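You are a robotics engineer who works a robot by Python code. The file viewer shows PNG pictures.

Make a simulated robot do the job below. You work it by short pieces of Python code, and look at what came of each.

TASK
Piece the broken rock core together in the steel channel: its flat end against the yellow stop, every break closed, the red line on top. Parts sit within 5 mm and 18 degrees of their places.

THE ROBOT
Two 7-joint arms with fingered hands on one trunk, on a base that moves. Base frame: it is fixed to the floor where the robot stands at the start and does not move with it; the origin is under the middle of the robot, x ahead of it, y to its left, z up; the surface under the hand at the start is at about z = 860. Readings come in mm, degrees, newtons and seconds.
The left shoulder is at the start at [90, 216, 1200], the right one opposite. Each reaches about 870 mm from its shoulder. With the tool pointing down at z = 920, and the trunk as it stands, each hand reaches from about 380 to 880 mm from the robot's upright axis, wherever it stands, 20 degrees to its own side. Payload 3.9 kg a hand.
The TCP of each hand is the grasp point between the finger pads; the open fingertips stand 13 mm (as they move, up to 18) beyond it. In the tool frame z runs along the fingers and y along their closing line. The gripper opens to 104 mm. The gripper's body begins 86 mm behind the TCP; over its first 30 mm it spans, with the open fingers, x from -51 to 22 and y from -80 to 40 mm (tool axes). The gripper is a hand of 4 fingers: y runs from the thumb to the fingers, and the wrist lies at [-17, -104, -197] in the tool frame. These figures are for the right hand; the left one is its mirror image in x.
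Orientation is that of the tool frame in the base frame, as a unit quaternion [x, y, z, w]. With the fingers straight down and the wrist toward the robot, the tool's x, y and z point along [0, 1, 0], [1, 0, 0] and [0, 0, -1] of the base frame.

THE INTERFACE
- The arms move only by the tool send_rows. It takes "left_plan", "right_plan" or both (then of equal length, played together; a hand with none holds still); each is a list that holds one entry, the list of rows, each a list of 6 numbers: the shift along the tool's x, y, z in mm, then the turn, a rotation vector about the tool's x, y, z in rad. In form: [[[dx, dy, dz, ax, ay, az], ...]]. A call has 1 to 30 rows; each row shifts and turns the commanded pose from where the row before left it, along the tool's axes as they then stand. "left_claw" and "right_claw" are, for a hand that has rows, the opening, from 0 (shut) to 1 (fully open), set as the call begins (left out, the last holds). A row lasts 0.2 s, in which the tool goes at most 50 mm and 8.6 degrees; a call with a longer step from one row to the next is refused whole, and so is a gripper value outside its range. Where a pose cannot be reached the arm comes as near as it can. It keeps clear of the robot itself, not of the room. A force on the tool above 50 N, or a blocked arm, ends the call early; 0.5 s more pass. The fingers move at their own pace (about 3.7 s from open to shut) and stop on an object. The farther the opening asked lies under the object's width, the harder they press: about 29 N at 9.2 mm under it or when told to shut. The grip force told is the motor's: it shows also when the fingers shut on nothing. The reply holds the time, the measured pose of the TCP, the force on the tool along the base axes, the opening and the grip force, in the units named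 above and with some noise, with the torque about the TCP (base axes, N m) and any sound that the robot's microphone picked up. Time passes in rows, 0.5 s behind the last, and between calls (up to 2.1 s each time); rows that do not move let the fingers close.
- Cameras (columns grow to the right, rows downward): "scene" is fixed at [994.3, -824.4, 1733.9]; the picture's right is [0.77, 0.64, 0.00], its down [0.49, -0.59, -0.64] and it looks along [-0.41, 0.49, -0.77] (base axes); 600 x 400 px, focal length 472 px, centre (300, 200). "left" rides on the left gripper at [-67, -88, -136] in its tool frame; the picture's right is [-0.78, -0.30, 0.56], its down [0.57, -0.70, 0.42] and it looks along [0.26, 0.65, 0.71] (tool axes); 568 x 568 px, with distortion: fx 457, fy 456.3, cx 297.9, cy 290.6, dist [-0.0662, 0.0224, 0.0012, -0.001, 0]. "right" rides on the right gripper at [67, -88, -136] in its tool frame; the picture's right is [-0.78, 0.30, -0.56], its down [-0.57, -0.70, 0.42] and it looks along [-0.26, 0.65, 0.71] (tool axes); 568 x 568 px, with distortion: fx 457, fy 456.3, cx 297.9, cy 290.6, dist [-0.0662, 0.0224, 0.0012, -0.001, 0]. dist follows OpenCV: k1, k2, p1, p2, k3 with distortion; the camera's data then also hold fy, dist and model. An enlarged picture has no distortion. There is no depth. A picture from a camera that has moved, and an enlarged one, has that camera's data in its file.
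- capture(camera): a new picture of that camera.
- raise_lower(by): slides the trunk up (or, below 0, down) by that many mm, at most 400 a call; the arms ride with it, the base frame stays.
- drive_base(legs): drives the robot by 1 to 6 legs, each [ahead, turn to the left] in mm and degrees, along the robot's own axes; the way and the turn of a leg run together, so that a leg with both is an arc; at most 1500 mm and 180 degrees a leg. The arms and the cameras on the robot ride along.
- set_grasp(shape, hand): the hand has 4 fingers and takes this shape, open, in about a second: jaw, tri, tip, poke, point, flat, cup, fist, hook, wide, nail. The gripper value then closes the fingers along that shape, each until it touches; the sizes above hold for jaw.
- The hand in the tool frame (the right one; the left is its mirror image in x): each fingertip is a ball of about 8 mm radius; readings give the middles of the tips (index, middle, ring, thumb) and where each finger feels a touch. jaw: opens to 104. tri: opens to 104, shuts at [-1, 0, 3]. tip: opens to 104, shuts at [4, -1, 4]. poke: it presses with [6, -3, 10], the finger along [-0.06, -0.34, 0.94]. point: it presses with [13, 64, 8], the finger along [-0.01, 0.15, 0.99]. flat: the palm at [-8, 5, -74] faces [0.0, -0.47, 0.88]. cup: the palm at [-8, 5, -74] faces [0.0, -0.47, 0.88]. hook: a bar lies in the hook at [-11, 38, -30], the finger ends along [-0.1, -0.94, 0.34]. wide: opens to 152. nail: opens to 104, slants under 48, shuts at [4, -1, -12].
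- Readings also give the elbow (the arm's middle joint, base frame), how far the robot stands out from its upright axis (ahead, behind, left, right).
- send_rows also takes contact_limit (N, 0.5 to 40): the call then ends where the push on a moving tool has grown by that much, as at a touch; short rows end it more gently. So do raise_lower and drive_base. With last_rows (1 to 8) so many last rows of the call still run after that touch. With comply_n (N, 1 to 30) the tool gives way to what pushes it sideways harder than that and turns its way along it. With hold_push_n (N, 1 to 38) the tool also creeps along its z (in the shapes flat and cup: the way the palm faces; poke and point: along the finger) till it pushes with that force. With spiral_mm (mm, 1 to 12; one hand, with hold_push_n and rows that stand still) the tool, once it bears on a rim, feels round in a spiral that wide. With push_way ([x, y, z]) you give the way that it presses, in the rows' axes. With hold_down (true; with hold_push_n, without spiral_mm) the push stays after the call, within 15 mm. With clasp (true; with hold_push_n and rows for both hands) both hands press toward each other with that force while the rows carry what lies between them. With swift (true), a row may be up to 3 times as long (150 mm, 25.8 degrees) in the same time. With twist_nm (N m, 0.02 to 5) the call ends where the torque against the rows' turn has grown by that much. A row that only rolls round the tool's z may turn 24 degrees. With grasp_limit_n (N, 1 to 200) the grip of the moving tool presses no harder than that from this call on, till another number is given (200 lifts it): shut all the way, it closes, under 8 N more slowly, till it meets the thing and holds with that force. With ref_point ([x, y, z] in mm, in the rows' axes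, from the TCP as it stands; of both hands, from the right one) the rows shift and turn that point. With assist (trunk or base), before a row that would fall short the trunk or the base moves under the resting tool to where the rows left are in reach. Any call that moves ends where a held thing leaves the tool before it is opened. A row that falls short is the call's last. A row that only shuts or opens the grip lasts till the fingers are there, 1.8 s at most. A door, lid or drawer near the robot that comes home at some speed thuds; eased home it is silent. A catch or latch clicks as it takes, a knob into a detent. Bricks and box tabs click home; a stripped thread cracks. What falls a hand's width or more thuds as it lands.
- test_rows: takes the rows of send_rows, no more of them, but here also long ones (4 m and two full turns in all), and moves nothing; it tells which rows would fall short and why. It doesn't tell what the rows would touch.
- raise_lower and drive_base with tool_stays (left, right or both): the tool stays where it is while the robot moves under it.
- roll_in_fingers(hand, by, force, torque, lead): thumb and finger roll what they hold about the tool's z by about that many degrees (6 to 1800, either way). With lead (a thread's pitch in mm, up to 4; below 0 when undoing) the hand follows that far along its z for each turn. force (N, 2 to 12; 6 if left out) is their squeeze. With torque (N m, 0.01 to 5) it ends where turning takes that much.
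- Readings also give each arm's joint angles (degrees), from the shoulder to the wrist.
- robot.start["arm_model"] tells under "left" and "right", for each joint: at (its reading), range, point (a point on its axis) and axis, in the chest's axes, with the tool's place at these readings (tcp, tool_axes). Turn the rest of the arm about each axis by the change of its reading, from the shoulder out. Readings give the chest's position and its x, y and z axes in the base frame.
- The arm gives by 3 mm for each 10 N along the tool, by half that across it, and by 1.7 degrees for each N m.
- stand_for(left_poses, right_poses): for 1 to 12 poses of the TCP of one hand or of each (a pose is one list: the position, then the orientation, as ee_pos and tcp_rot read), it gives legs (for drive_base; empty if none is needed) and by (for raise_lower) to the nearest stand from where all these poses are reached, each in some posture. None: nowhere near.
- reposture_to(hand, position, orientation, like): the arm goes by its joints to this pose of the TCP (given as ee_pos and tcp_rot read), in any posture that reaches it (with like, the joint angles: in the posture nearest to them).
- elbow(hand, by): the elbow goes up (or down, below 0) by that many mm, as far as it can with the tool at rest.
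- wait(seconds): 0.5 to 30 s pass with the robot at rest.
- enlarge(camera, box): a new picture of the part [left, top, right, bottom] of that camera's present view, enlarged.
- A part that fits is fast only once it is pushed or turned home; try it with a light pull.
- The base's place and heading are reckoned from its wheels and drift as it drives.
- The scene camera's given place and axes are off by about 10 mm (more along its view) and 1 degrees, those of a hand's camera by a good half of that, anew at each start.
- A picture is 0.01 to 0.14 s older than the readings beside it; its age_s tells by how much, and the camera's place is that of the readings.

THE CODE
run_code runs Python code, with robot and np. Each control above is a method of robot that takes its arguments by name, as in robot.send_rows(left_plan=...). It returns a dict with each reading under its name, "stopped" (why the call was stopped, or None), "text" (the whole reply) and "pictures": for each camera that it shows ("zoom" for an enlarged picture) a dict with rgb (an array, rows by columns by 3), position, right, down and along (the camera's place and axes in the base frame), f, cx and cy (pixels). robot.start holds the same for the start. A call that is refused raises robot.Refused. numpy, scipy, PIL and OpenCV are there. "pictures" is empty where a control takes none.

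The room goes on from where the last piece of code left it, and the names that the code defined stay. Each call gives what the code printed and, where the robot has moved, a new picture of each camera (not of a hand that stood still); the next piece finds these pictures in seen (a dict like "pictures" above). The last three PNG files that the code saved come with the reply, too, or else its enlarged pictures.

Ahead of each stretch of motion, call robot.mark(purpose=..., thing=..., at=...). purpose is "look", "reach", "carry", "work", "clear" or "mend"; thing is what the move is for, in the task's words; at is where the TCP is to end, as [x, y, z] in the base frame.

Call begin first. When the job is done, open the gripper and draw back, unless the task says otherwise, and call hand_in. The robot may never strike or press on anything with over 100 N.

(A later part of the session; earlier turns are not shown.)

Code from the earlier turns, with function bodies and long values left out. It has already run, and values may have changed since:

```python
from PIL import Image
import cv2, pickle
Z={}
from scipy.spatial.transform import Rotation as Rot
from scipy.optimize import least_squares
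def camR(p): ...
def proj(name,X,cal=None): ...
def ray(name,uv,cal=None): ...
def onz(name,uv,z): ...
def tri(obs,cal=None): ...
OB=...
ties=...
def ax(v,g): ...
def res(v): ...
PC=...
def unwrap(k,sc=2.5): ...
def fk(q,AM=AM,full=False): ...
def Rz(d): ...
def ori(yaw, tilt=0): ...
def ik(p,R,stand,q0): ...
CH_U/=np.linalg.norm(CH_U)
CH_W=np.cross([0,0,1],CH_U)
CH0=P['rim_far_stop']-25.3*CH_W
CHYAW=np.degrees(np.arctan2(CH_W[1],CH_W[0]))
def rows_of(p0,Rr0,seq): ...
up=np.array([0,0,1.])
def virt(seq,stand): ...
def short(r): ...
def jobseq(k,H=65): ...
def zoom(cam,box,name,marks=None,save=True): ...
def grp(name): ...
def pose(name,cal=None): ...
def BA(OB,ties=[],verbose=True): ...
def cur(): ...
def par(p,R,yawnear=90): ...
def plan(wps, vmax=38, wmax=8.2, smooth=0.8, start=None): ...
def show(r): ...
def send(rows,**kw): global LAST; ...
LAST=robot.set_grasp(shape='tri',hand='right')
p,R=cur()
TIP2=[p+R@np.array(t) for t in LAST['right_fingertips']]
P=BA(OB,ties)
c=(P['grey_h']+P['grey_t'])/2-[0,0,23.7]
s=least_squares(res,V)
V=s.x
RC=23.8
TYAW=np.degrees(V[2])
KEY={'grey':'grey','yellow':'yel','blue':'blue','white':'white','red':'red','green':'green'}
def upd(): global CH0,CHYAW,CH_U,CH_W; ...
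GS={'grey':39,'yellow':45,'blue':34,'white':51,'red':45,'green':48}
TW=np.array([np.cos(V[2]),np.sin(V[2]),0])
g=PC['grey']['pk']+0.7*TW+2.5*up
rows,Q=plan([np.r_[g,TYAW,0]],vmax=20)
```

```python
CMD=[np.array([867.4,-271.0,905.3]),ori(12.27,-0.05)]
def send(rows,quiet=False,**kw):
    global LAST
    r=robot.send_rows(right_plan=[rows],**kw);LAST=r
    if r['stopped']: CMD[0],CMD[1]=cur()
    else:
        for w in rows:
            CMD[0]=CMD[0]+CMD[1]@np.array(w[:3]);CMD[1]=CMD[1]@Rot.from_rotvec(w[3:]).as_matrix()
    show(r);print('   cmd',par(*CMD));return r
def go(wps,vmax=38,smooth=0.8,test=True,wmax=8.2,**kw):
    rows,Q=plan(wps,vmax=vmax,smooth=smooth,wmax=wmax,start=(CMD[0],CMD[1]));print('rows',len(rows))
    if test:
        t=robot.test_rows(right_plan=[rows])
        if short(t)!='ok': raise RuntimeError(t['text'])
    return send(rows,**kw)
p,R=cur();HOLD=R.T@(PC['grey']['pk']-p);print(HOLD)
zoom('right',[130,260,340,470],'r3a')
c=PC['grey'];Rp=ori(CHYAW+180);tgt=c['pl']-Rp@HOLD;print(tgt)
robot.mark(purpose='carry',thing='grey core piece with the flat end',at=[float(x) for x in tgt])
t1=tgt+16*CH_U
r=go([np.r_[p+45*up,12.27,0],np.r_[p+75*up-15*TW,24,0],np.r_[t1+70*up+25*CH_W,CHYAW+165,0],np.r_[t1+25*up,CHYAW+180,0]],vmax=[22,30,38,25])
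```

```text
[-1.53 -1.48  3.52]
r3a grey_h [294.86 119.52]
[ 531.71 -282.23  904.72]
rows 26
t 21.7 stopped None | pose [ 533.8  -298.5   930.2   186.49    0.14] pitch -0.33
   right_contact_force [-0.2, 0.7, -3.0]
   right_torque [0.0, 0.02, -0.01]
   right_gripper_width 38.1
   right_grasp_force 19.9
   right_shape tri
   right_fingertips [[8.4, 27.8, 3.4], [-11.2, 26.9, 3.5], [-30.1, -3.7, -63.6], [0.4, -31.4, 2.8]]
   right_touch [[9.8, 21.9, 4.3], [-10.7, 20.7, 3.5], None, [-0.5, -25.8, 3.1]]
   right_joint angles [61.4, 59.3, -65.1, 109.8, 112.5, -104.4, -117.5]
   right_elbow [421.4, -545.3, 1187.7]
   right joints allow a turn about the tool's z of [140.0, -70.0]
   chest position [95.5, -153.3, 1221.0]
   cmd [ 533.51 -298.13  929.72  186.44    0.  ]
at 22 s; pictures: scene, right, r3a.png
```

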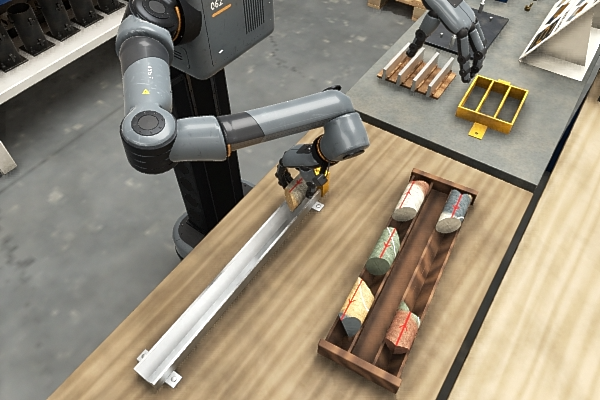

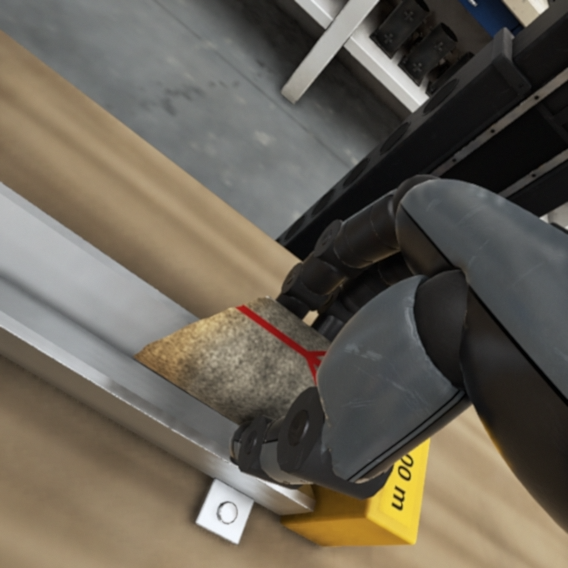

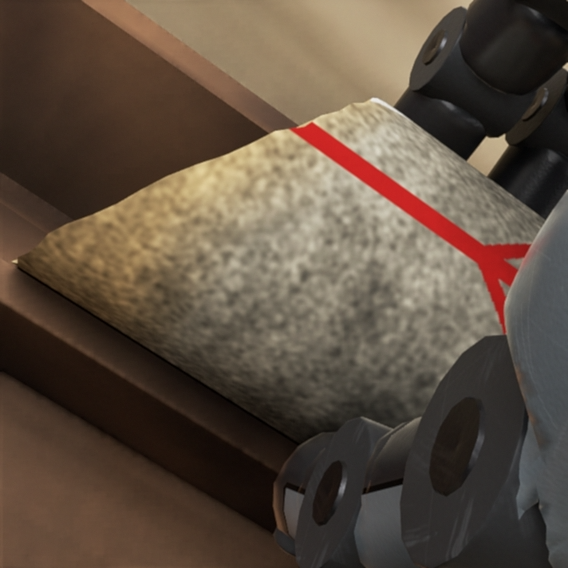

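```python
Z['r4']=seen['right']
zoom('right',[180,420,328,568],'r4a')
def overlay(name,out,lines=[],pts=[],sc=1):
    im=cv2.resize(np.ascontiguousarray(Z[name]['rgb']),None,fx=sc,fy=sc,interpolation=cv2.INTER_CUBIC);o,R=pose(name)
    for A,B in lines:
        X=A+np.linspace(0,1,120)[:,None]*(B-A);q=(X-o)@R;X=X[(q[:,2]>20)&(np.hypot(q[:,0],q[:,1])<1.1*q[:,2])]
        if len(X)>1:
            for uv in proj(name,X): cv2.circle(im,tuple(int(round(x*sc)) for x in uv),1,(0,255,0),-1)
    for X in pts: cv2.drawMarker(im,tuple(int(round(x*sc)) for x in proj(name,X)),(0,255,255),cv2.MARKER_CROSS,12,1)
    Image.fromarray(im).save(out+'.png')
def chlines():
    zr=P['rim_far_stop'][2]
    return [(np.r_[(CH0+w*CH_W)[:2],z],np.r_[(CH0+w*CH_W+550*CH_U)[:2],z]) for w,z in [(25.6,zr),(-25.6,zr),(0,zr-21)]]
overlay('r4','ov',chlines())
```

```text
r4a rim_far_stop [502.24 351.28]
r4a tabF1a [219.99 480.  ]
r4a tabF1b [ 63.95 401.52]
at 22 s; pictures: r4a.png, ov.png
```

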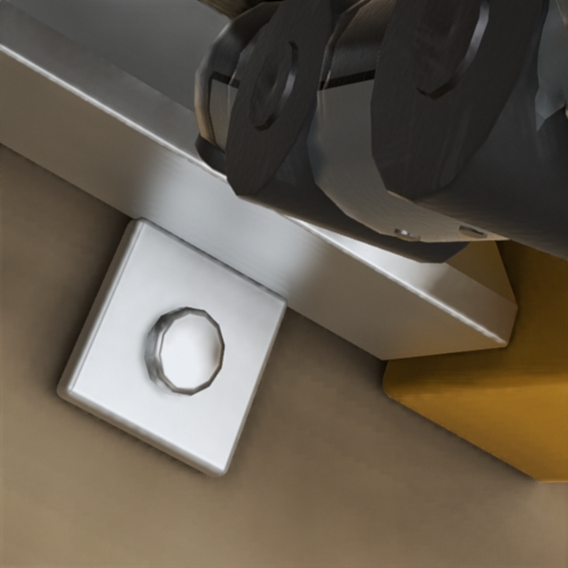

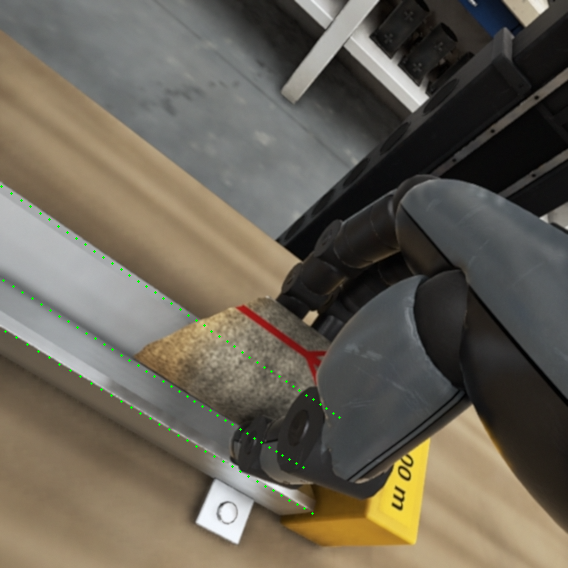

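```python
OB['rim_far_stop'].append(('r4a',(507,346)));OB['tabF1a'].append(('r4a',(224,475)));OB['tabF1b'].append(('r4a',(66,393)))
r=go([np.r_[tgt+11*CH_U+8*up,CHYAW+180,0],np.r_[tgt+6*CH_U+0.3*up,CHYAW+180,0]],vmax=[10,6])
r=send([[-1.0,0,0,0,0,0]]*10,contact_limit=3)
p,R=cur();print('rel',(p-tgt)@CH_U,(p-tgt)@CH_W,(p-tgt)[2])
zoom('scene',[265,155,355,215],'s5a')
```

```text
rows 6
t 23.3 stopped None | pose [ 532.3  -291.1   905.1   186.32    0.14] pitch -0.33
   right_contact_force [0.9, -0.4, -2.0]
   right_torque [-0.01, -0.05, -0.05]
   right_gripper_width 37.4
   right_grasp_force 20.1
   right_shape tri
   right_fingertips [[8.4, 27.8, 3.4], [-11.2, 26.9, 3.5], [-30.1, -3.7, -63.6], [-0.6, -30.5, 2.2]]
   right_touch [[8.7, 21.8, 3.9], [-12.2, 21.9, 3.8], None, [-0.8, -24.8, 2.6]]
   right_joint angles [59.9, 56.5, -66.6, 107.9, 109.5, -102.7, -117.7]
   right_elbow [425.7, -538.3, 1175.2]
   right joints allow a turn about the tool's z of [260.0, -80.0]
   chest position [95.6, -153.3, 1221.0]
   cmd [ 532.39 -288.19  905.02  186.44    0.  ]
t 25.5 stopped stopped in row 9 (right hand): the force on the tool changed by as much as was asked; the commanded pose now lies on the row's line, as far along as the tool got | pose [ 532.2  -283.8   905.9   186.32    0.07] pitch -0.25
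   right_contact_force [1.3, -1.8, -2.5]
   right_torque [-0.01, 0.03, 0.0]
   right_gripper_width 37.2
   right_grasp_force 20.1
   right_shape tri
   right_fingertips [[8.4, 27.8, 3.4], [-11.2, 26.9, 3.5], [-30.1, -3.7, -63.6], [-0.3, -31.0, 3.3]]
   right_touch [[9.3, 22.5, 3.7], [-11.3, 22.3, 4.3], None, [-0.4, -26.2, 2.7]]
   right_joint angles [60.2, 55.4, -66.6, 107.6, 109.5, -102.8, -116.9]
   right_elbow [432.4, -532.6, 1172.3]
   right joints allow a turn about the tool's z of [220.0, -80.0]
   chest position [95.7, -153.5, 1221.0]
   stopped in row 9 (right hand) the force on the tool changed by as much as was asked; the commanded pose now lies on the row's line, as far along as the tool got
   cmd [ 532.2  -283.8   905.9   186.32    0.07]
rel 1.6156632055337037 0.30634747341433055 1.1848523968382096
s5a stop_ft [387.67 164.55]
s5a rim_far_stop [372.82 229.07]
s5a tabF1a [395.1  333.71]
s5a tabF1b [361.28 376.51]
s5a tabN1b [140.25 260.75]
at 26 s; pictures: scene, right, s5a.png
```

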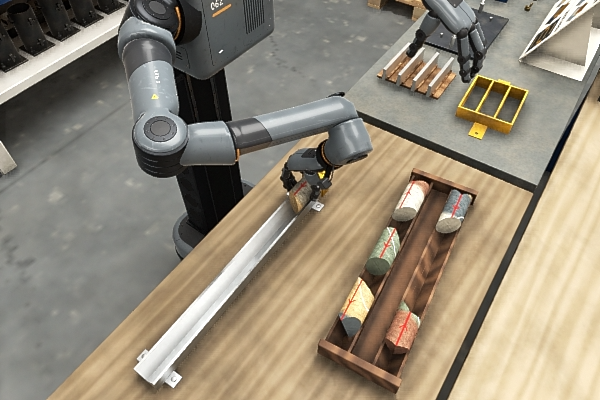

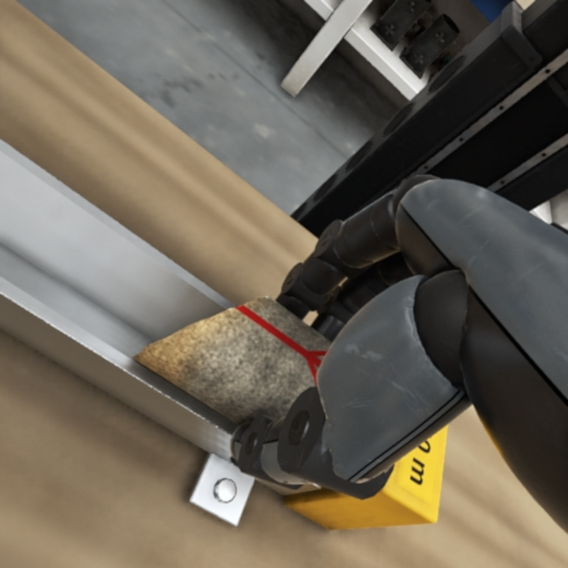

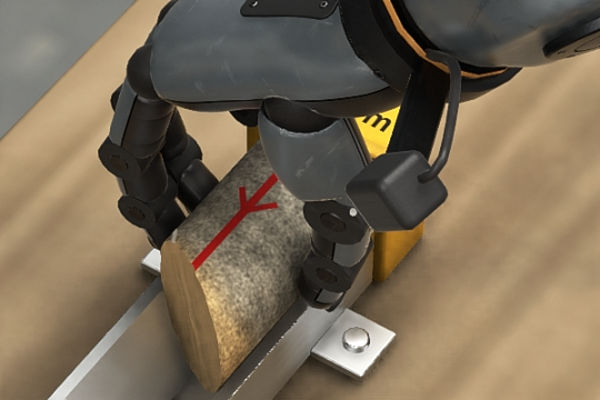

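```python
r=send([[-0.6,0,0.8,0,0,0],[-0.4,0,0.6,0,0,0]])
robot.mark(purpose='clear',thing='grey core piece with the flat end',at=[float(x) for x in tgt+55*up])
r=send([[0]*6],right_claw=0.62)
p=CMD[0].copy()
def grasp_pose(k,tilt,above):
    Rg=ori(TYAW,tilt);return PC[k]['pk']-Rg@np.array([0,-1.3,3.3+above]),Rg
g,Rg=grasp_pose('yellow',14,2.3);print(g)
robot.mark(purpose='reach',thing='yellow core piece',at=[float(x) for x in g])
h=g-42*Rg[:,2]
r=go([np.r_[p+50*up+4*CH_U,CHYAW+180,0],np.r_[p+75*up+15*CH_U+15*CH_W,CHYAW+170,0],np.r_[h+30*up-15*TW,TYAW+10,13],np.r_[h,TYAW,14]],vmax=[25,30,38,25])
zoom('scene',[265,155,355,215],'s6a')
Z['r6']=robot.capture(camera='right')['pictures']['right']
overlay('r6','ov',[(P['yel_t'],P['yel_h'])],[P['yel_t'],P['yel_h'],P['green_h'],P['red_h']],sc=2)
```

```text
t 26.1 stopped None | pose [ 532.   -283.7   905.6   186.49    0.14] pitch -0.33
   right_contact_force [1.3, -2.7, -0.1]
   right_torque [-0.03, -0.03, 0.04]
   right_gripper_width 37.2
   right_grasp_force 20.4
   right_shape tri
   right_fingertips [[8.4, 27.8, 3.4], [-11.2, 26.9, 3.5], [-30.1, -3.7, -63.6], [-0.3, -31.0, 3.3]]
   right_touch [[8.8, 21.6, 3.9], [-10.5, 21.7, 4.1], None, [-0.2, -26.3, 3.1]]
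   right_joint angles [60.1, 55.4, -66.6, 107.6, 109.4, -102.7, -117.0]
   right_elbow [432.4, -532.6, 1172.3]
   right joints allow a turn about the tool's z of [260.0, -80.0]
   chest position [95.5, -153.6, 1221.0]
   cmd [ 532.09 -282.8   904.5   186.32    0.07]
t 27.5 stopped None | pose [ 531.   -281.3   903.1   186.32    0.14] pitch -0.33
   right_contact_force [-0.5, 0.0, 1.1]
   right_mean force [-0.14, -1.07, -0.01]
   right_torque [0.02, 0.0, -0.01]
   right_gripper_width 63.7
   right_grasp_force 0.0
   right_shape tri
   right_fingertips [[9.6, 40.6, 4.2], [-11.0, 40.1, 4.4], [-29.9, -7.2, -55.0], [-0.2, -40.5, 3.2]]
   right_joint angles [60.1, 55.1, -66.6, 107.4, 109.3, -102.7, -117.0]
   right_elbow [426.3, -531.4, 1170.3]
   right joints allow a turn about the tool's z of [260.0, -80.0]
   chest position [95.2, -153.1, 1221.0]
   cmd [ 532.09 -282.8   904.5   186.32    0.07]
[ 801.37 -433.05  907.54]
rows 26
t 33.2 stopped None | pose [ 791.1  -433.8   950.1    11.77   14.12] pitch -0.07
   right_contact_force [0.5, 0.0, 0.1]
   right_torque [0.04, -0.02, 0.04]
   right_gripper_width 63.8
   right_grasp_force 0.1
   right_shape tri
   right_fingertips [[9.6, 40.6, 4.2], [-11.0, 40.1, 4.4], [-29.4, -6.8, -54.5], [-0.2, -40.5, 3.2]]
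   right_joint angles [48.4, 79.7, -69.1, 100.5, 36.7, -26.7, 59.7]
   right_elbow [339.6, -617.1, 1206.3]
   right joints allow a turn about the tool's z of [170.0, -10.0]
   chest position [95.0, -153.3, 1221.3]
   cmd [ 791.42 -435.14  948.29   11.91   14.  ]
s6a stop_ft [387.67 164.55]
s6a rim_far_stop [372.82 229.07]
s6a tabF1a [395.1  333.71]
s6a tabF1b [361.28 376.51]
s6a tabN1b [140.25 260.75]
at 33 s; pictures: scene, right, s6a.png, ov.png
```

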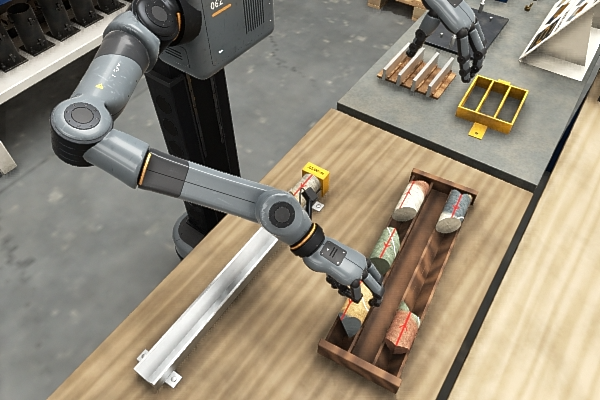

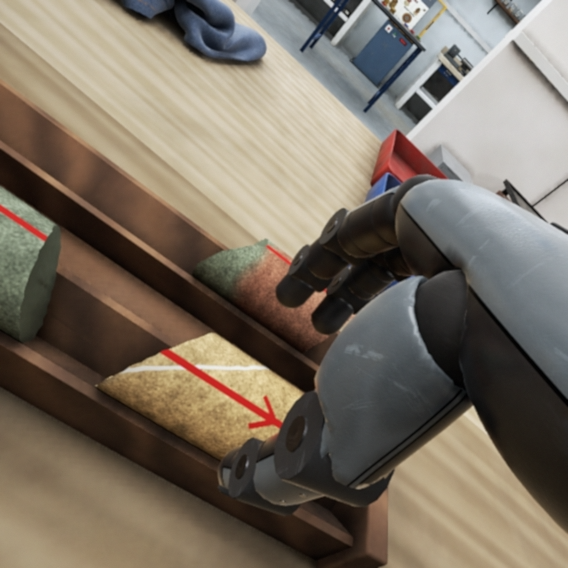

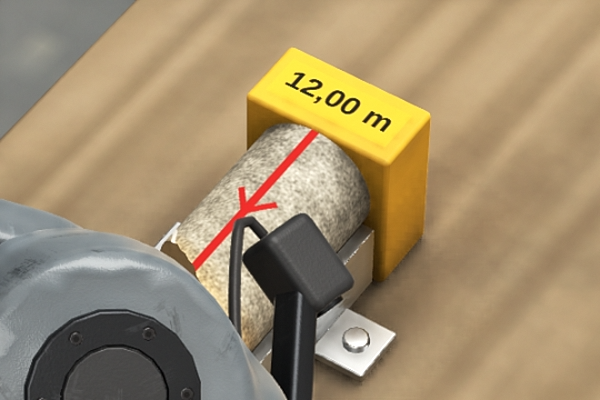

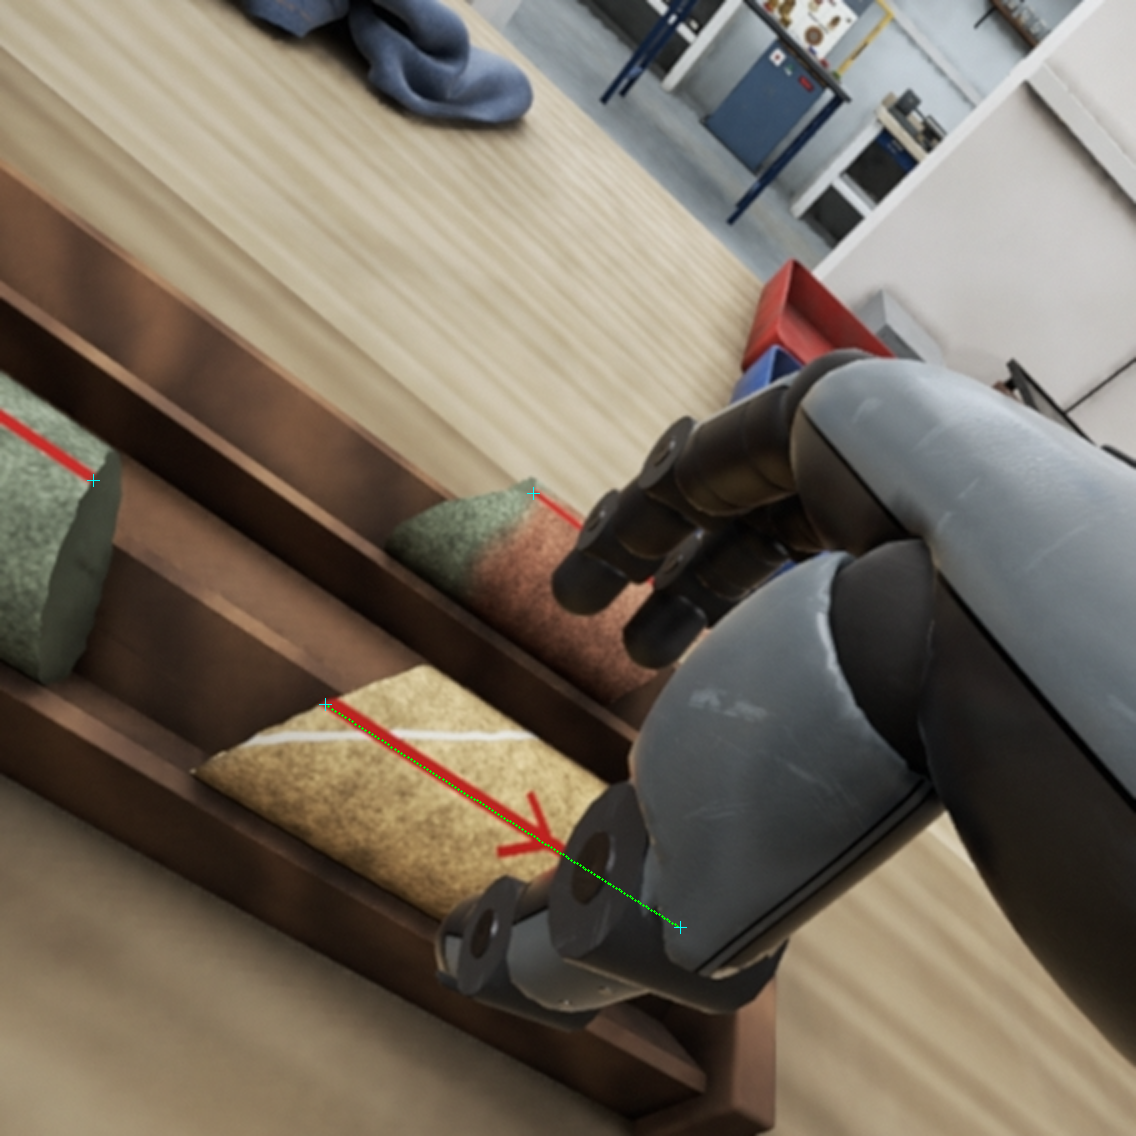

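```python
def chc(X): d=X-CH0; return np.array([d@CH_U,d@CH_W,d[2]])
print('grey line',chc(onz('s6a',(315,131),925)),chc(onz('s6a',(195,267),925)))
r=go([np.r_[g-0.8*up,TYAW,14]],vmax=16)
r=send([[0]*6],right_claw=0.0,grasp_limit_n=20)
p,R=cur();HOLD=R.T@(PC['yellow']['pk']-p);print(HOLD)
zoom('right',[130,260,340,470],'r7a')
```

```text
grey line [ 0.47  0.33 23.8 ] [75.33  0.7  23.8 ]
rows 6
t 34.7 stopped None | pose [ 802.7  -432.1   906.7    11.77   14.12] pitch -0.07
   right_contact_force [0.1, -0.4, -1.0]
   right_torque [-0.03, 0.0, -0.02]
   right_gripper_width 63.8
   right_grasp_force 0.0
   right_shape tri
   right_fingertips [[9.6, 40.6, 4.2], [-11.0, 40.1, 4.4], [-29.4, -6.8, -54.5], [-0.2, -40.5, 3.2]]
   right_joint angles [45.0, 73.5, -68.3, 93.8, 31.6, -24.4, 60.8]
   right_elbow [348.1, -606.7, 1178.2]
   right joints allow a turn about the tool's z of [160.0, -20.0]
   chest position [95.2, -153.2, 1221.3]
   cmd [ 801.37 -433.05  906.74   11.91   14.  ]
t 36.4 stopped None | pose [ 802.4  -431.7   906.5    11.76   14.03] pitch -0.14
   right_contact_force [-1.3, -0.5, -0.1]
   right_mean force [0.17, 0.25, -0.13]
   right_torque [-0.01, 0.07, -0.03]
   right_gripper_width 40.5
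   right_grasp_force 19.8
   right_shape tri
   right_fingertips [[9.1, 26.9, 3.5], [-10.8, 28.3, 3.3], [-30.4, -7.6, -59.3], [0.1, -29.9, 3.5]]
   right_touch [[8.5, 22.5, 5.2], [-11.0, 21.4, 3.3], None, [-0.4, -25.8, 3.8]]
   right_joint angles [45.0, 73.5, -68.4, 93.9, 31.7, -24.5, 60.7]
   right_elbow [352.3, -607.9, 1176.6]
   right joints allow a turn about the tool's z of [160.0, -20.0]
   chest position [95.3, -153.1, 1221.3]
   cmd [ 801.37 -433.05  906.74   11.91   14.  ]
[-1.1  -2.3   4.28]
r7a yel_t [209.05 130.28]
at 36 s; pictures: scene, right, r7a.png
```

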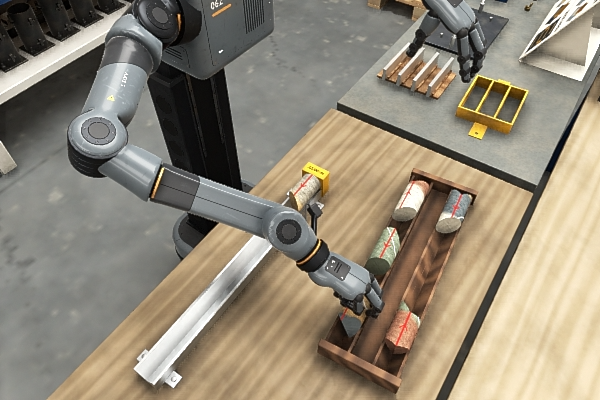

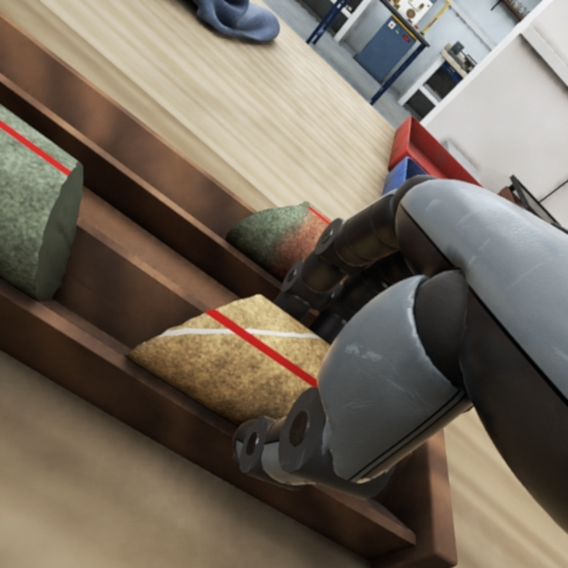

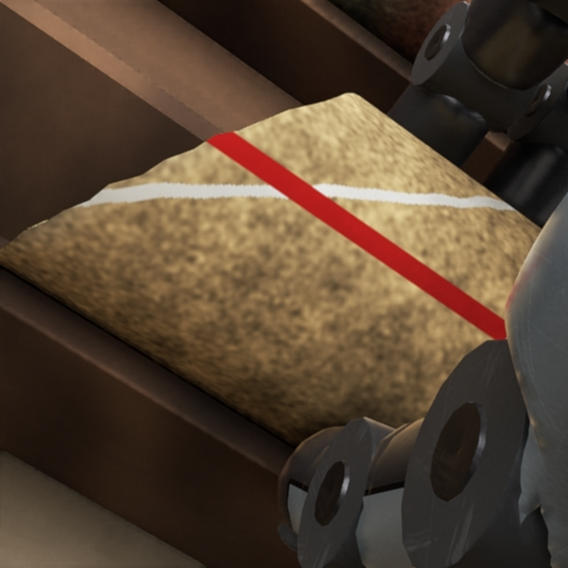

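```python
c=PC['yellow'];Rp=ori(CHYAW,-13);tgt=c['pl']-Rp@HOLD;print(tgt)
robot.mark(purpose='carry',thing='yellow core piece',at=[float(x) for x in tgt])
t1=tgt+16*CH_U;p=CMD[0].copy()
r=go([np.r_[p+38*up,TYAW,14],np.r_[p+58*up-25*TW,TYAW,11],np.r_[t1+55*up+25*CH_W,CHYAW,-11],np.r_[t1+22*up,CHYAW,-13]],vmax=[20,28,36,22])
Z['r8']=robot.capture(camera='right')['pictures']['right']
overlay('r8','ov',chlines(),[CH0+75*CH_U+RC*up],sc=1)
zoom('right',[130,260,340,470],'r8a')
```

```text
[ 545.14 -359.42  904.86]
rows 14
t 39.7 stopped None | pose [ 546.5  -375.4   925.      6.49  -13.03] pitch -0.4
   right_contact_force [-0.6, 0.2, -4.3]
   right_torque [0.03, 0.0, 0.02]
   right_gripper_width 39.5
   right_grasp_force 19.4
   right_shape tri
   right_fingertips [[9.1, 26.9, 3.5], [-10.2, 27.5, 3.1], [-29.9, -5.0, -64.0], [0.4, -30.3, 3.3]]
   right_touch [[9.0, 21.9, 3.9], [-10.8, 22.4, 4.1], None, [0.0, -24.6, 4.3]]
   right_joint angles [46.6, 98.0, -72.2, 142.2, 49.3, -54.6, 70.3]
   right_elbow [276.0, -641.4, 1266.0]
   right joints allow a turn about the tool's z of [100.0, -230.0]
   chest position [95.7, -153.4, 1221.2]
   cmd [ 546.94 -375.32  926.86    6.44  -13.  ]
at 40 s; pictures: scene, right, ov.png, r8a.png
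```

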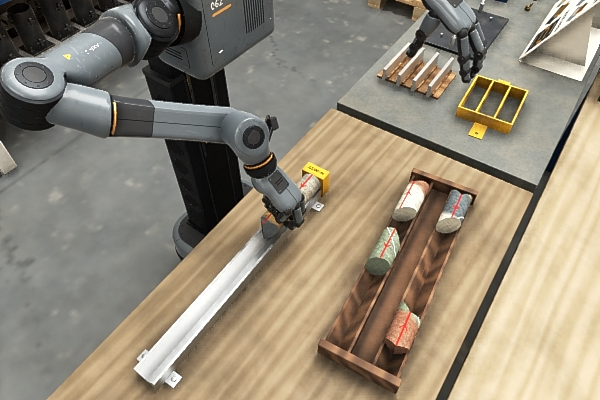

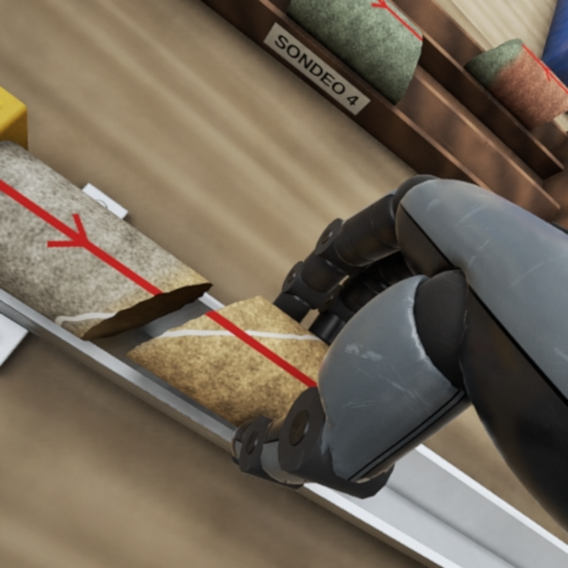

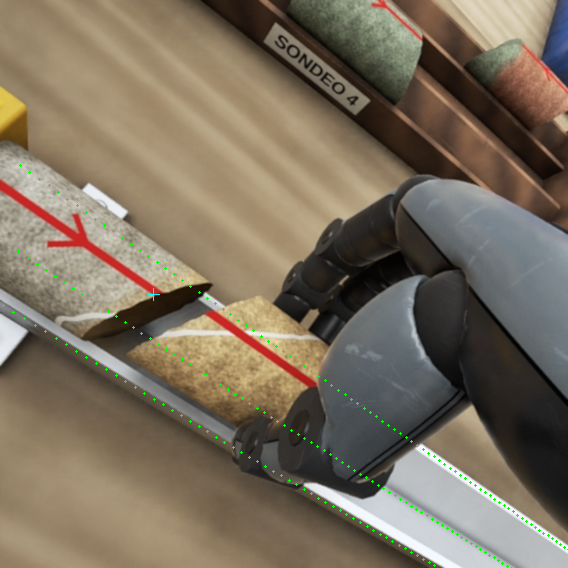

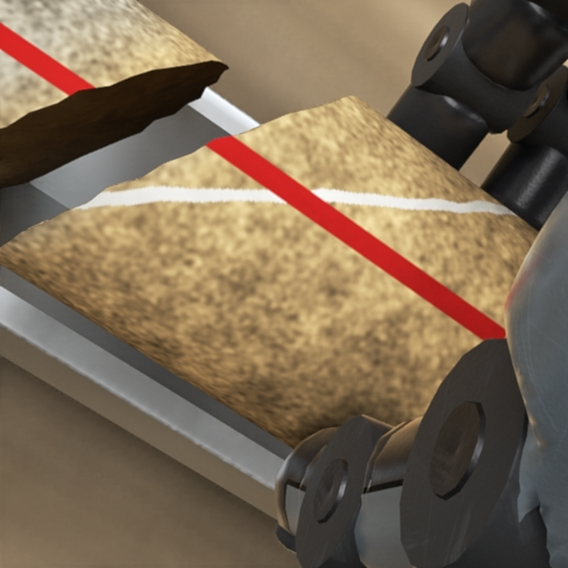

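```python
r=go([np.r_[tgt+11*CH_U+8*up,CHYAW,-13],np.r_[tgt+6*CH_U+1.2*up,CHYAW,-13]],vmax=[10,6])
r=send([[0.9,0,0,0,0,0]]*11,contact_limit=3)
p,R=cur();print('rel',(p-tgt)@CH_U,(p-tgt)@CH_W,(p-tgt)[2])
zoom('right',[90,240,300,450],'r9a')
```

```text
rows 6
t 41.0 stopped None | pose [ 546.1  -366.6   906.1     6.51  -12.88] pitch -0.57
   right_contact_force [0.2, -2.4, 2.7]
   right_torque [-0.01, 0.02, 0.0]
   right_gripper_width 39.2
   right_grasp_force 19.7
   right_shape tri
   right_fingertips [[9.1, 26.9, 3.5], [-10.2, 27.5, 3.1], [-29.9, -5.0, -64.0], [0.4, -30.3, 3.3]]
   right_touch [[9.0, 21.8, 3.8], [-11.4, 21.6, 3.6], None, [0.0, -24.4, 4.1]]
   right_joint angles [47.1, 94.5, -75.9, 140.8, 44.4, -55.0, 73.1]
   right_elbow [287.6, -641.0, 1252.8]
   right joints allow a turn about the tool's z of [100.0, -230.0]
   chest position [95.3, -152.5, 1222.7]
   cmd [ 545.82 -365.38  906.06    6.44  -13.  ]
t 43.4 stopped stopped in row 10 (right hand): the force on the tool changed by as much as was asked; the commanded pose now lies on the row's line, as far along as the tool got | pose [ 545.2  -359.5   908.4     6.66  -12.96] pitch -0.47
   right_contact_force [-0.1, -2.3, 0.4]
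   right_torque [0.0, 0.01, 0.05]
   right_gripper_width 38.0
   right_grasp_force 19.8
   right_shape tri
   right_fingertips [[9.1, 26.9, 3.5], [-11.0, 26.5, 4.6], [-29.5, -3.9, -64.4], [0.4, -30.3, 3.3]]
   right_touch [[8.4, 22.3, 4.3], [-11.4, 22.0, 4.1], None, [0.1, -25.2, 4.1]]
   right_joint angles [47.2, 93.6, -75.7, 141.0, 44.4, -56.0, 73.6]
   right_elbow [290.9, -642.4, 1249.7]
   right joints allow a turn about the tool's z of [100.0, -230.0]
   chest position [95.6, -152.4, 1222.6]
   stopped in row 10 (right hand) the force on the tool changed by as much as was asked; the commanded pose now lies on the row's line, as far along as the tool got
   cmd [ 545.2  -359.5   908.4     6.66  -12.96]
rel 0.08840630587930969 0.047767866293979395 3.5432523365527686
at 43 s; pictures: scene, right, r9a.png
```

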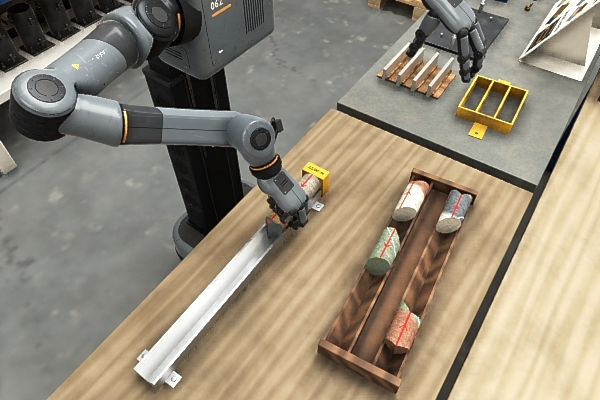

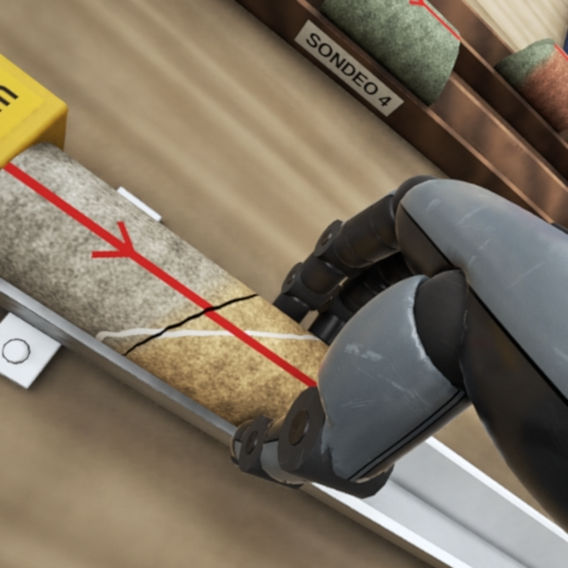

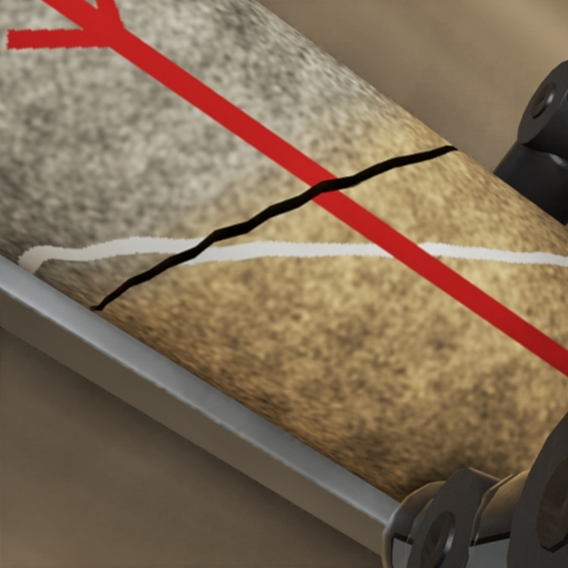

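```python
CMD[0]=np.array([545.2,-359.3,906.6]);CMD[1]=ori(CHYAW,-13)
robot.mark(purpose='work',thing='yellow core piece, closing the break',at=[float(x) for x in tgt-CH_U])
r=send([[0.9,0,0,0,0,0]]*2+[[0]*6]*2)
p,R=cur();print('rel',(p-tgt)@CH_U,(p-tgt)@CH_W,(p-tgt)[2])
zoom('right',[90,240,300,450],'r9b')
```

```text
t 44.4 stopped None | pose [ 545.2  -359.2   908.1     6.36  -12.97] pitch -0.67
   right_contact_force [1.2, -4.1, 3.1]
   right_mean force [0.27, -4.22, 2.95]
   right_torque [0.02, 0.0, 0.06]
   right_gripper_width 38.1
   right_grasp_force 19.8
   right_shape tri
   right_fingertips [[9.1, 26.9, 3.5], [-11.0, 26.5, 4.6], [-29.5, -3.9, -64.4], [0.4, -30.3, 3.3]]
   right_touch [[9.0, 20.9, 3.7], [-11.0, 22.0, 3.5], None, [0.3, -25.1, 4.3]]
   right_joint angles [47.2, 93.3, -75.6, 140.9, 44.3, -56.3, 73.8]
   right_elbow [291.6, -636.9, 1249.9]
   right joints allow a turn about the tool's z of [100.0, -230.0]
   chest position [95.3, -152.7, 1222.6]
   cmd [ 545.   -357.51  906.6     6.44  -13.  ]
rel -0.2097014741180036 0.08140938090138475 3.243252336552814
at 44 s; pictures: scene, r9b.png
```

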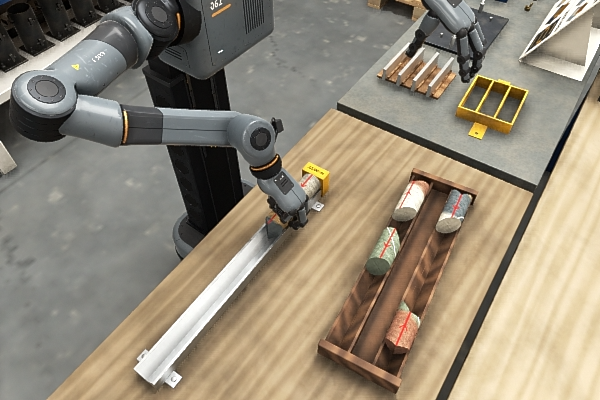

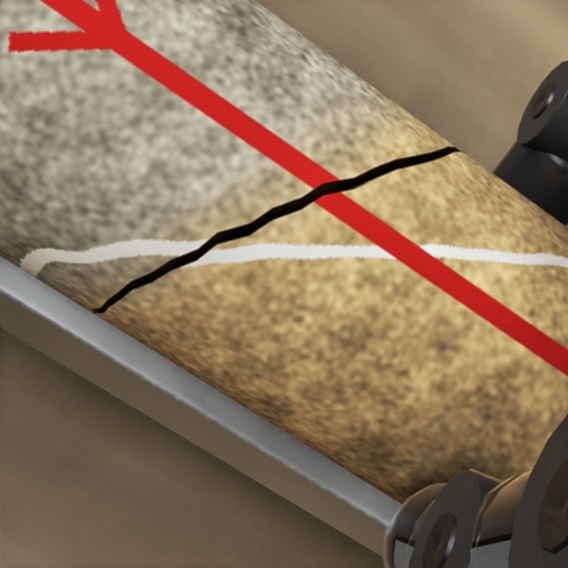

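```python
def roll_rows(deg,adv,n=3,ctr=None,lift=0):
    ctr=HOLD if ctr is None else ctr
    c0=CMD[0]+CMD[1]@ctr;seq=[]
    for i in range(1,n+1):
        Q=CMD[1]@Rot.from_euler('x',deg*i/n,degrees=True).as_matrix();seq.append((c0+(-adv*CH_U+lift*up)*i/n-Q@ctr,Q))
    return rows_of(CMD[0],CMD[1],seq)
r=send(roll_rows(2.7,0.6,lift=0.5)+[[0]*6]*2)
p,R=cur();print('rel',(p-tgt)@CH_U,(p-tgt)@CH_W,(p-tgt)[2])
zoom('right',[90,240,300,450],'r9c')
```

```text
t 45.5 stopped None | pose [ 546.5  -358.9   908.3     6.74  -15.43] pitch -0.81
   right_contact_force [1.8, -5.2, 0.2]
   right_mean force [1.25, -4.15, 1.28]
   right_torque [-0.03, -0.09, 0.05]
   right_gripper_width 38.1
   right_grasp_force 20.1
   right_shape tri
   right_fingertips [[9.1, 26.9, 3.5], [-11.0, 26.5, 4.6], [-29.5, -3.9, -64.4], [0.4, -30.3, 3.3]]
   right_touch [[9.2, 22.0, 3.8], [-10.0, 23.1, 5.8], None, [-0.1, -24.9, 3.6]]
   right_joint angles [48.7, 92.2, -75.3, 139.9, 48.9, -58.0, 71.3]
   right_elbow [295.6, -639.7, 1249.0]
   right joints allow a turn about the tool's z of [100.0, -230.0]
   chest position [95.7, -152.9, 1222.6]
   cmd [ 545.1  -356.9   906.94    6.44  -15.7 ]
rel -0.36202935748323767 1.4068512754970535 3.443252336552746
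at 46 s; pictures: scene, r9c.png
```

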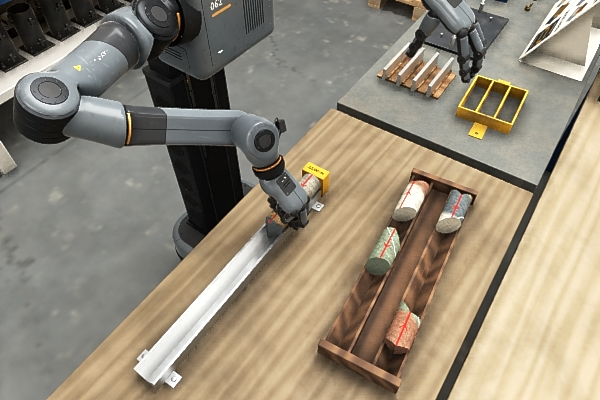

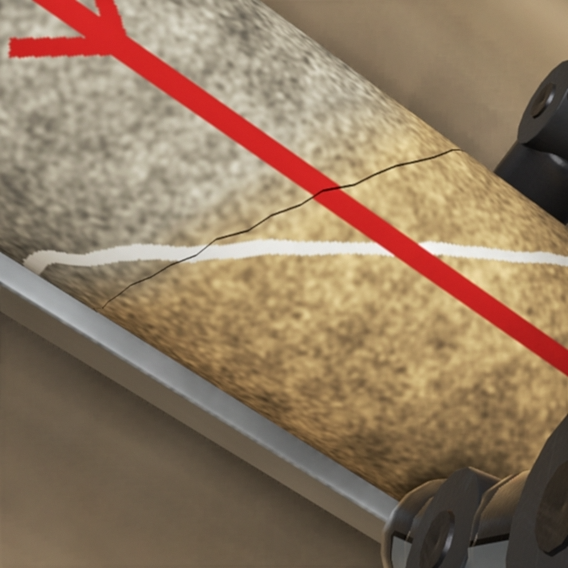

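```python
robot.mark(purpose='clear',thing='yellow core piece',at=[float(x) for x in tgt+55*up])
r=send([[-1.0,0,0,0,0,0]],right_claw=0.62)
if r['right_gripper_width']<58: r=send([[0]*6],right_claw=0.62)
p=CMD[0].copy();zt=CMD[1][:,2].copy()
g,Rg=grasp_pose('blue',0,0);print(g)
robot.mark(purpose='reach',thing='blue core piece',at=[float(x) for x in g])
h=g+42*up
r=go([np.r_[p-45*zt,CHYAW,-15],np.r_[p-65*zt+20*CH_W-15*CH_U,CHYAW,-13],np.r_[h+25*up-20*TW+15*CH_U,TYAW,-1],np.r_[h,TYAW,0]],vmax=[25,30,40,25])
zoom('scene',[245,160,350,230],'s10a')
Z['r10']=robot.capture(camera='right')['pictures']['right']
overlay('r10','ov',[(P['blue_t'],P['blue_h'])],[P['blue_t'],P['blue_h']],sc=1.5)
```

```text
t 46.2 stopped None | pose [ 546.5  -358.4   907.4     6.34  -15.48] pitch -0.28
   right_contact_force [0.1, -1.9, 4.9]
   right_torque [-0.04, -0.04, -0.03]
   right_gripper_width 44.3
   right_grasp_force 0.1
   right_shape tri
   right_fingertips [[8.8, 28.9, 4.2], [-10.9, 27.9, 2.9], [-29.5, -3.9, -64.4], [0.2, -34.1, 2.8]]
   right_touch [None, [-9.6, 23.3, 9.4], None, [-0.1, -25.7, 4.3]]
   right_joint angles [48.6, 92.2, -75.2, 139.7, 49.1, -57.7, 71.6]
   right_elbow [295.8, -640.2, 1246.0]
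   right joints allow a turn about the tool's z of [100.0, -230.0]
   chest position [95.6, -152.3, 1222.6]
   cmd [ 545.21 -357.89  906.94    6.44  -15.7 ]
t 47.0 stopped None | pose [ 546.   -356.9   906.2     6.17  -15.72] pitch -0.21
   right_contact_force [-0.3, 0.6, 0.2]
   right_mean force [0.28, 0.06, 0.06]
   right_torque [0.01, -0.01, 0.02]
   right_gripper_width 64.3
   right_grasp_force 0.2
   right_shape tri
   right_fingertips [[9.8, 40.0, 4.6], [-10.2, 41.0, 4.0], [-29.9, -7.3, -55.0], [0.2, -40.8, 2.6]]
   right_joint angles [48.4, 92.1, -75.3, 139.7, 49.1, -57.6, 71.6]
   right_elbow [295.8, -640.2, 1246.0]
   right joints allow a turn about the tool's z of [100.0, -230.0]
   chest position [95.3, -152.0, 1222.6]
   cmd [ 545.21 -357.89  906.94    6.44  -15.7 ]
[ 831.9  -103.75  905.09]
rows 15
t 50.3 stopped None | pose [ 832.5  -104.2   944.5    11.93   -0.21] pitch -0.47
   right_contact_force [-0.2, -0.3, -0.3]
   right_torque [-0.02, 0.01, -0.02]
   right_gripper_width 64.3
   right_grasp_force 0.1
   right_shape tri
   right_fingertips [[9.8, 40.0, 4.6], [-10.2, 41.0, 4.0], [-29.9, -7.1, -54.0], [0.2, -40.8, 2.6]]
   right_joint angles [74.6, 27.3, -76.5, 67.1, 50.5, -56.8, 58.2]
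   right_elbow [481.9, -385.9, 1175.7]
   right joints allow a turn about the tool's z of [50.0, -60.0]
   chest position [95.7, -152.0, 1222.5]
   cmd [ 831.9  -103.75  947.09   11.91    0.  ]
s10a stop_ft [446.61 112.5 ]
s10a rim_far_stop [433.88 167.81]
s10a tabF1a [452.98 257.5 ]
s10a tabF1b [424.   294.18]
s10a tabN1b [234.54 194.96]
at 50 s; pictures: scene, right, s10a.png, ov.png
```

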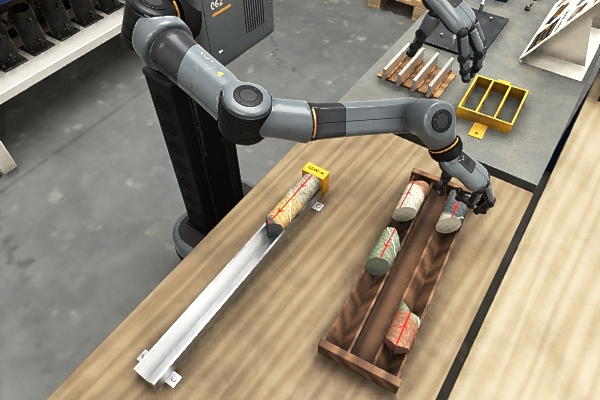

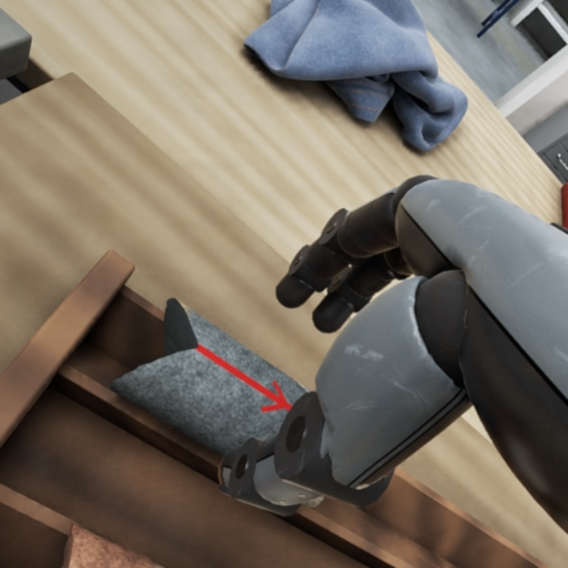

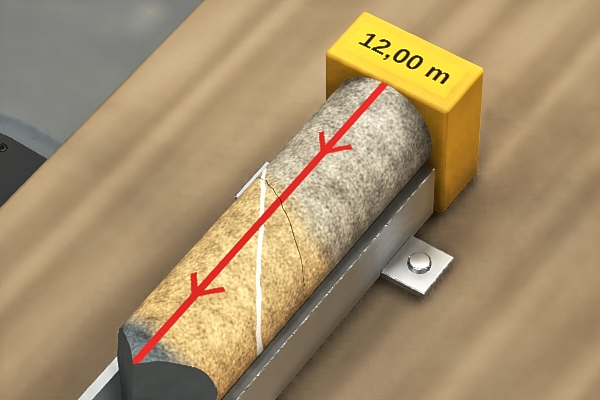

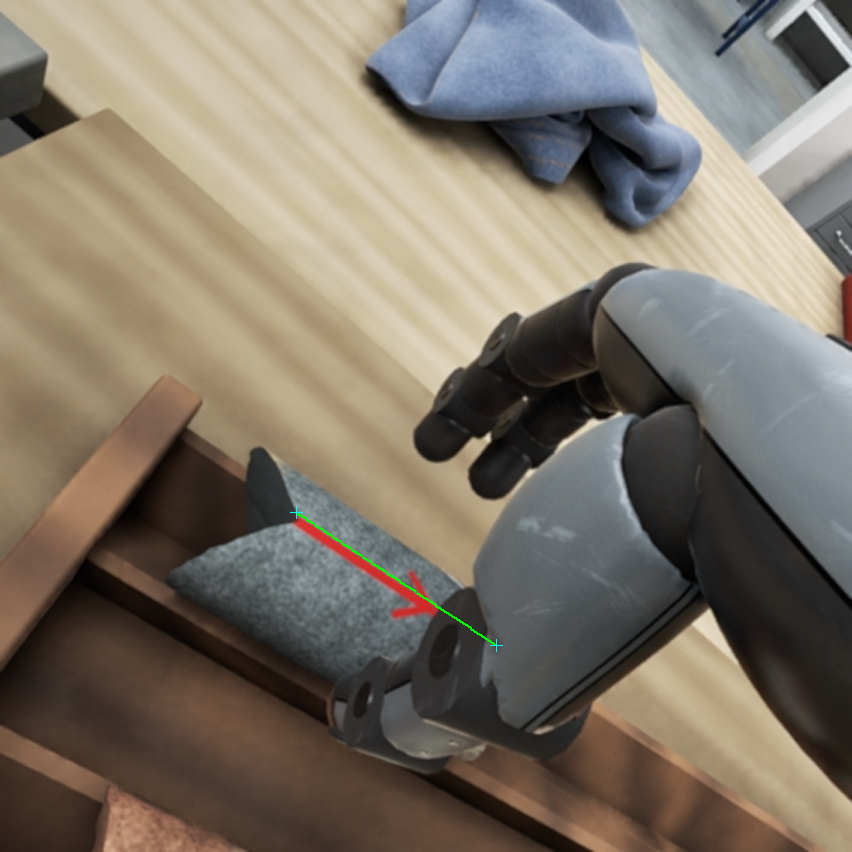

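```python
print('line',chc(onz('s10a',(385,83),925)),chc(onz('s10a',(281,200),925)),chc(onz('s10a',(135,362),925)))
r=go([np.r_[g-0.4*up-0.4*TW,TYAW,0]],vmax=16)
r=send([[0]*6],right_claw=0.0,grasp_limit_n=20)
p,R=cur();HOLD=CMD[1].T@(PC['blue']['pk']-(p+CMD[0])/2);print(HOLD)
assert r['right_grasp_force']>15 and 34<r['right_gripper_width']<46
c=PC['blue'];Rp=ori(CHYAW,0);tgt=c['pl']-Rp@HOLD;print(tgt)
robot.mark(purpose='carry',thing='blue core piece',at=[float(x) for x in tgt])
t1=tgt+18*CH_U;p=CMD[0].copy()
r=go([np.r_[p+52*up,TYAW,0],np.r_[p+72*up-15*TW+15*CH_U,TYAW,0],np.r_[t1+68*up+25*CH_W-5*CH_U,CHYAW,0],np.r_[t1+22*up,CHYAW,0]],vmax=[22,28,38,22])
Z['r11']=robot.capture(camera='right')['pictures']['right']
overlay('r11','ov',chlines(),[CH0+c['s0']*CH_U+RC*up],sc=1)
```

```text
line [-0.03  0.34 23.8 ] [75.3   0.46 23.8 ] [171.55  -0.01  23.8 ]
rows 6
t 52.0 stopped None | pose [ 832.2  -105.9   902.3    11.86   -0.03] pitch -0.32
   right_contact_force [-0.2, -0.3, -0.3]
   right_torque [0.02, 0.0, 0.0]
   right_gripper_width 64.3
   right_grasp_force 0.0
   right_shape tri
   right_fingertips [[9.8, 40.0, 4.6], [-10.2, 41.0, 4.0], [-29.9, -7.1, -54.0], [0.2, -40.8, 2.6]]
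   right_joint angles [72.2, 24.9, -79.5, 63.4, 48.3, -52.3, 60.0]
   right_elbow [481.6, -376.4, 1159.3]
   right joints allow a turn about the tool's z of [50.0, -50.0]
   chest position [95.1, -152.6, 1220.8]
   cmd [ 831.5  -103.83  904.69   11.91    0.  ]
t 53.7 stopped None | pose [ 832.4  -105.9   902.2    11.86   -0.19] pitch -0.31
   right_contact_force [0.4, -0.1, 0.7]
   right_mean force [0.53, 0.28, 0.03]
   right_torque [-0.02, 0.04, -0.01]
   right_gripper_width 39.9
   right_grasp_force 20.0
   right_shape tri
   right_fingertips [[9.3, 28.4, 4.5], [-10.9, 27.6, 4.8], [-30.6, -7.4, -59.3], [-0.6, -30.0, 3.2]]
   right_touch [[9.1, 23.1, 3.6], [-10.2, 23.1, 4.5], None, [0.0, -24.8, 2.2]]
   right_joint angles [72.3, 24.9, -79.5, 63.4, 48.4, -52.4, 59.9]
   right_elbow [481.6, -376.4, 1159.3]
   right joints allow a turn about the tool's z of [50.0, -50.0]
   chest position [95.3, -152.4, 1220.8]
   cmd [ 831.5  -103.83  904.69   11.91    0.  ]
[ 1.11 -1.12  1.66]
[ 552.94 -447.04  902.86]
rows 20
t 58.2 stopped None | pose [ 553.9  -465.5   923.6     6.65    0.08] pitch -0.09
   right_contact_force [0.1, -0.1, -3.2]
   right_torque [0.05, 0.0, 0.01]
   right_gripper_width 38.6
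   right_grasp_force 19.9
   right_shape tri
   right_fingertips [[9.3, 28.4, 4.5], [-10.9, 27.6, 4.8], [-29.8, -4.7, -64.4], [-0.6, -30.0, 3.2]]
   right_touch [[9.1, 22.3, 2.5], [-10.5, 23.2, 3.2], None, [-0.5, -24.2, 3.5]]
   right_joint angles [37.7, 115.7, -79.9, 138.7, 19.4, -26.0, 84.9]
   right_elbow [210.3, -640.2, 1324.8]
   right joints allow a turn about the tool's z of [110.0, -10.0]
   chest position [95.5, -153.0, 1220.9]
   cmd [ 554.96 -464.93  924.86    6.44    0.  ]
at 58 s; pictures: scene, right, ov.png
```

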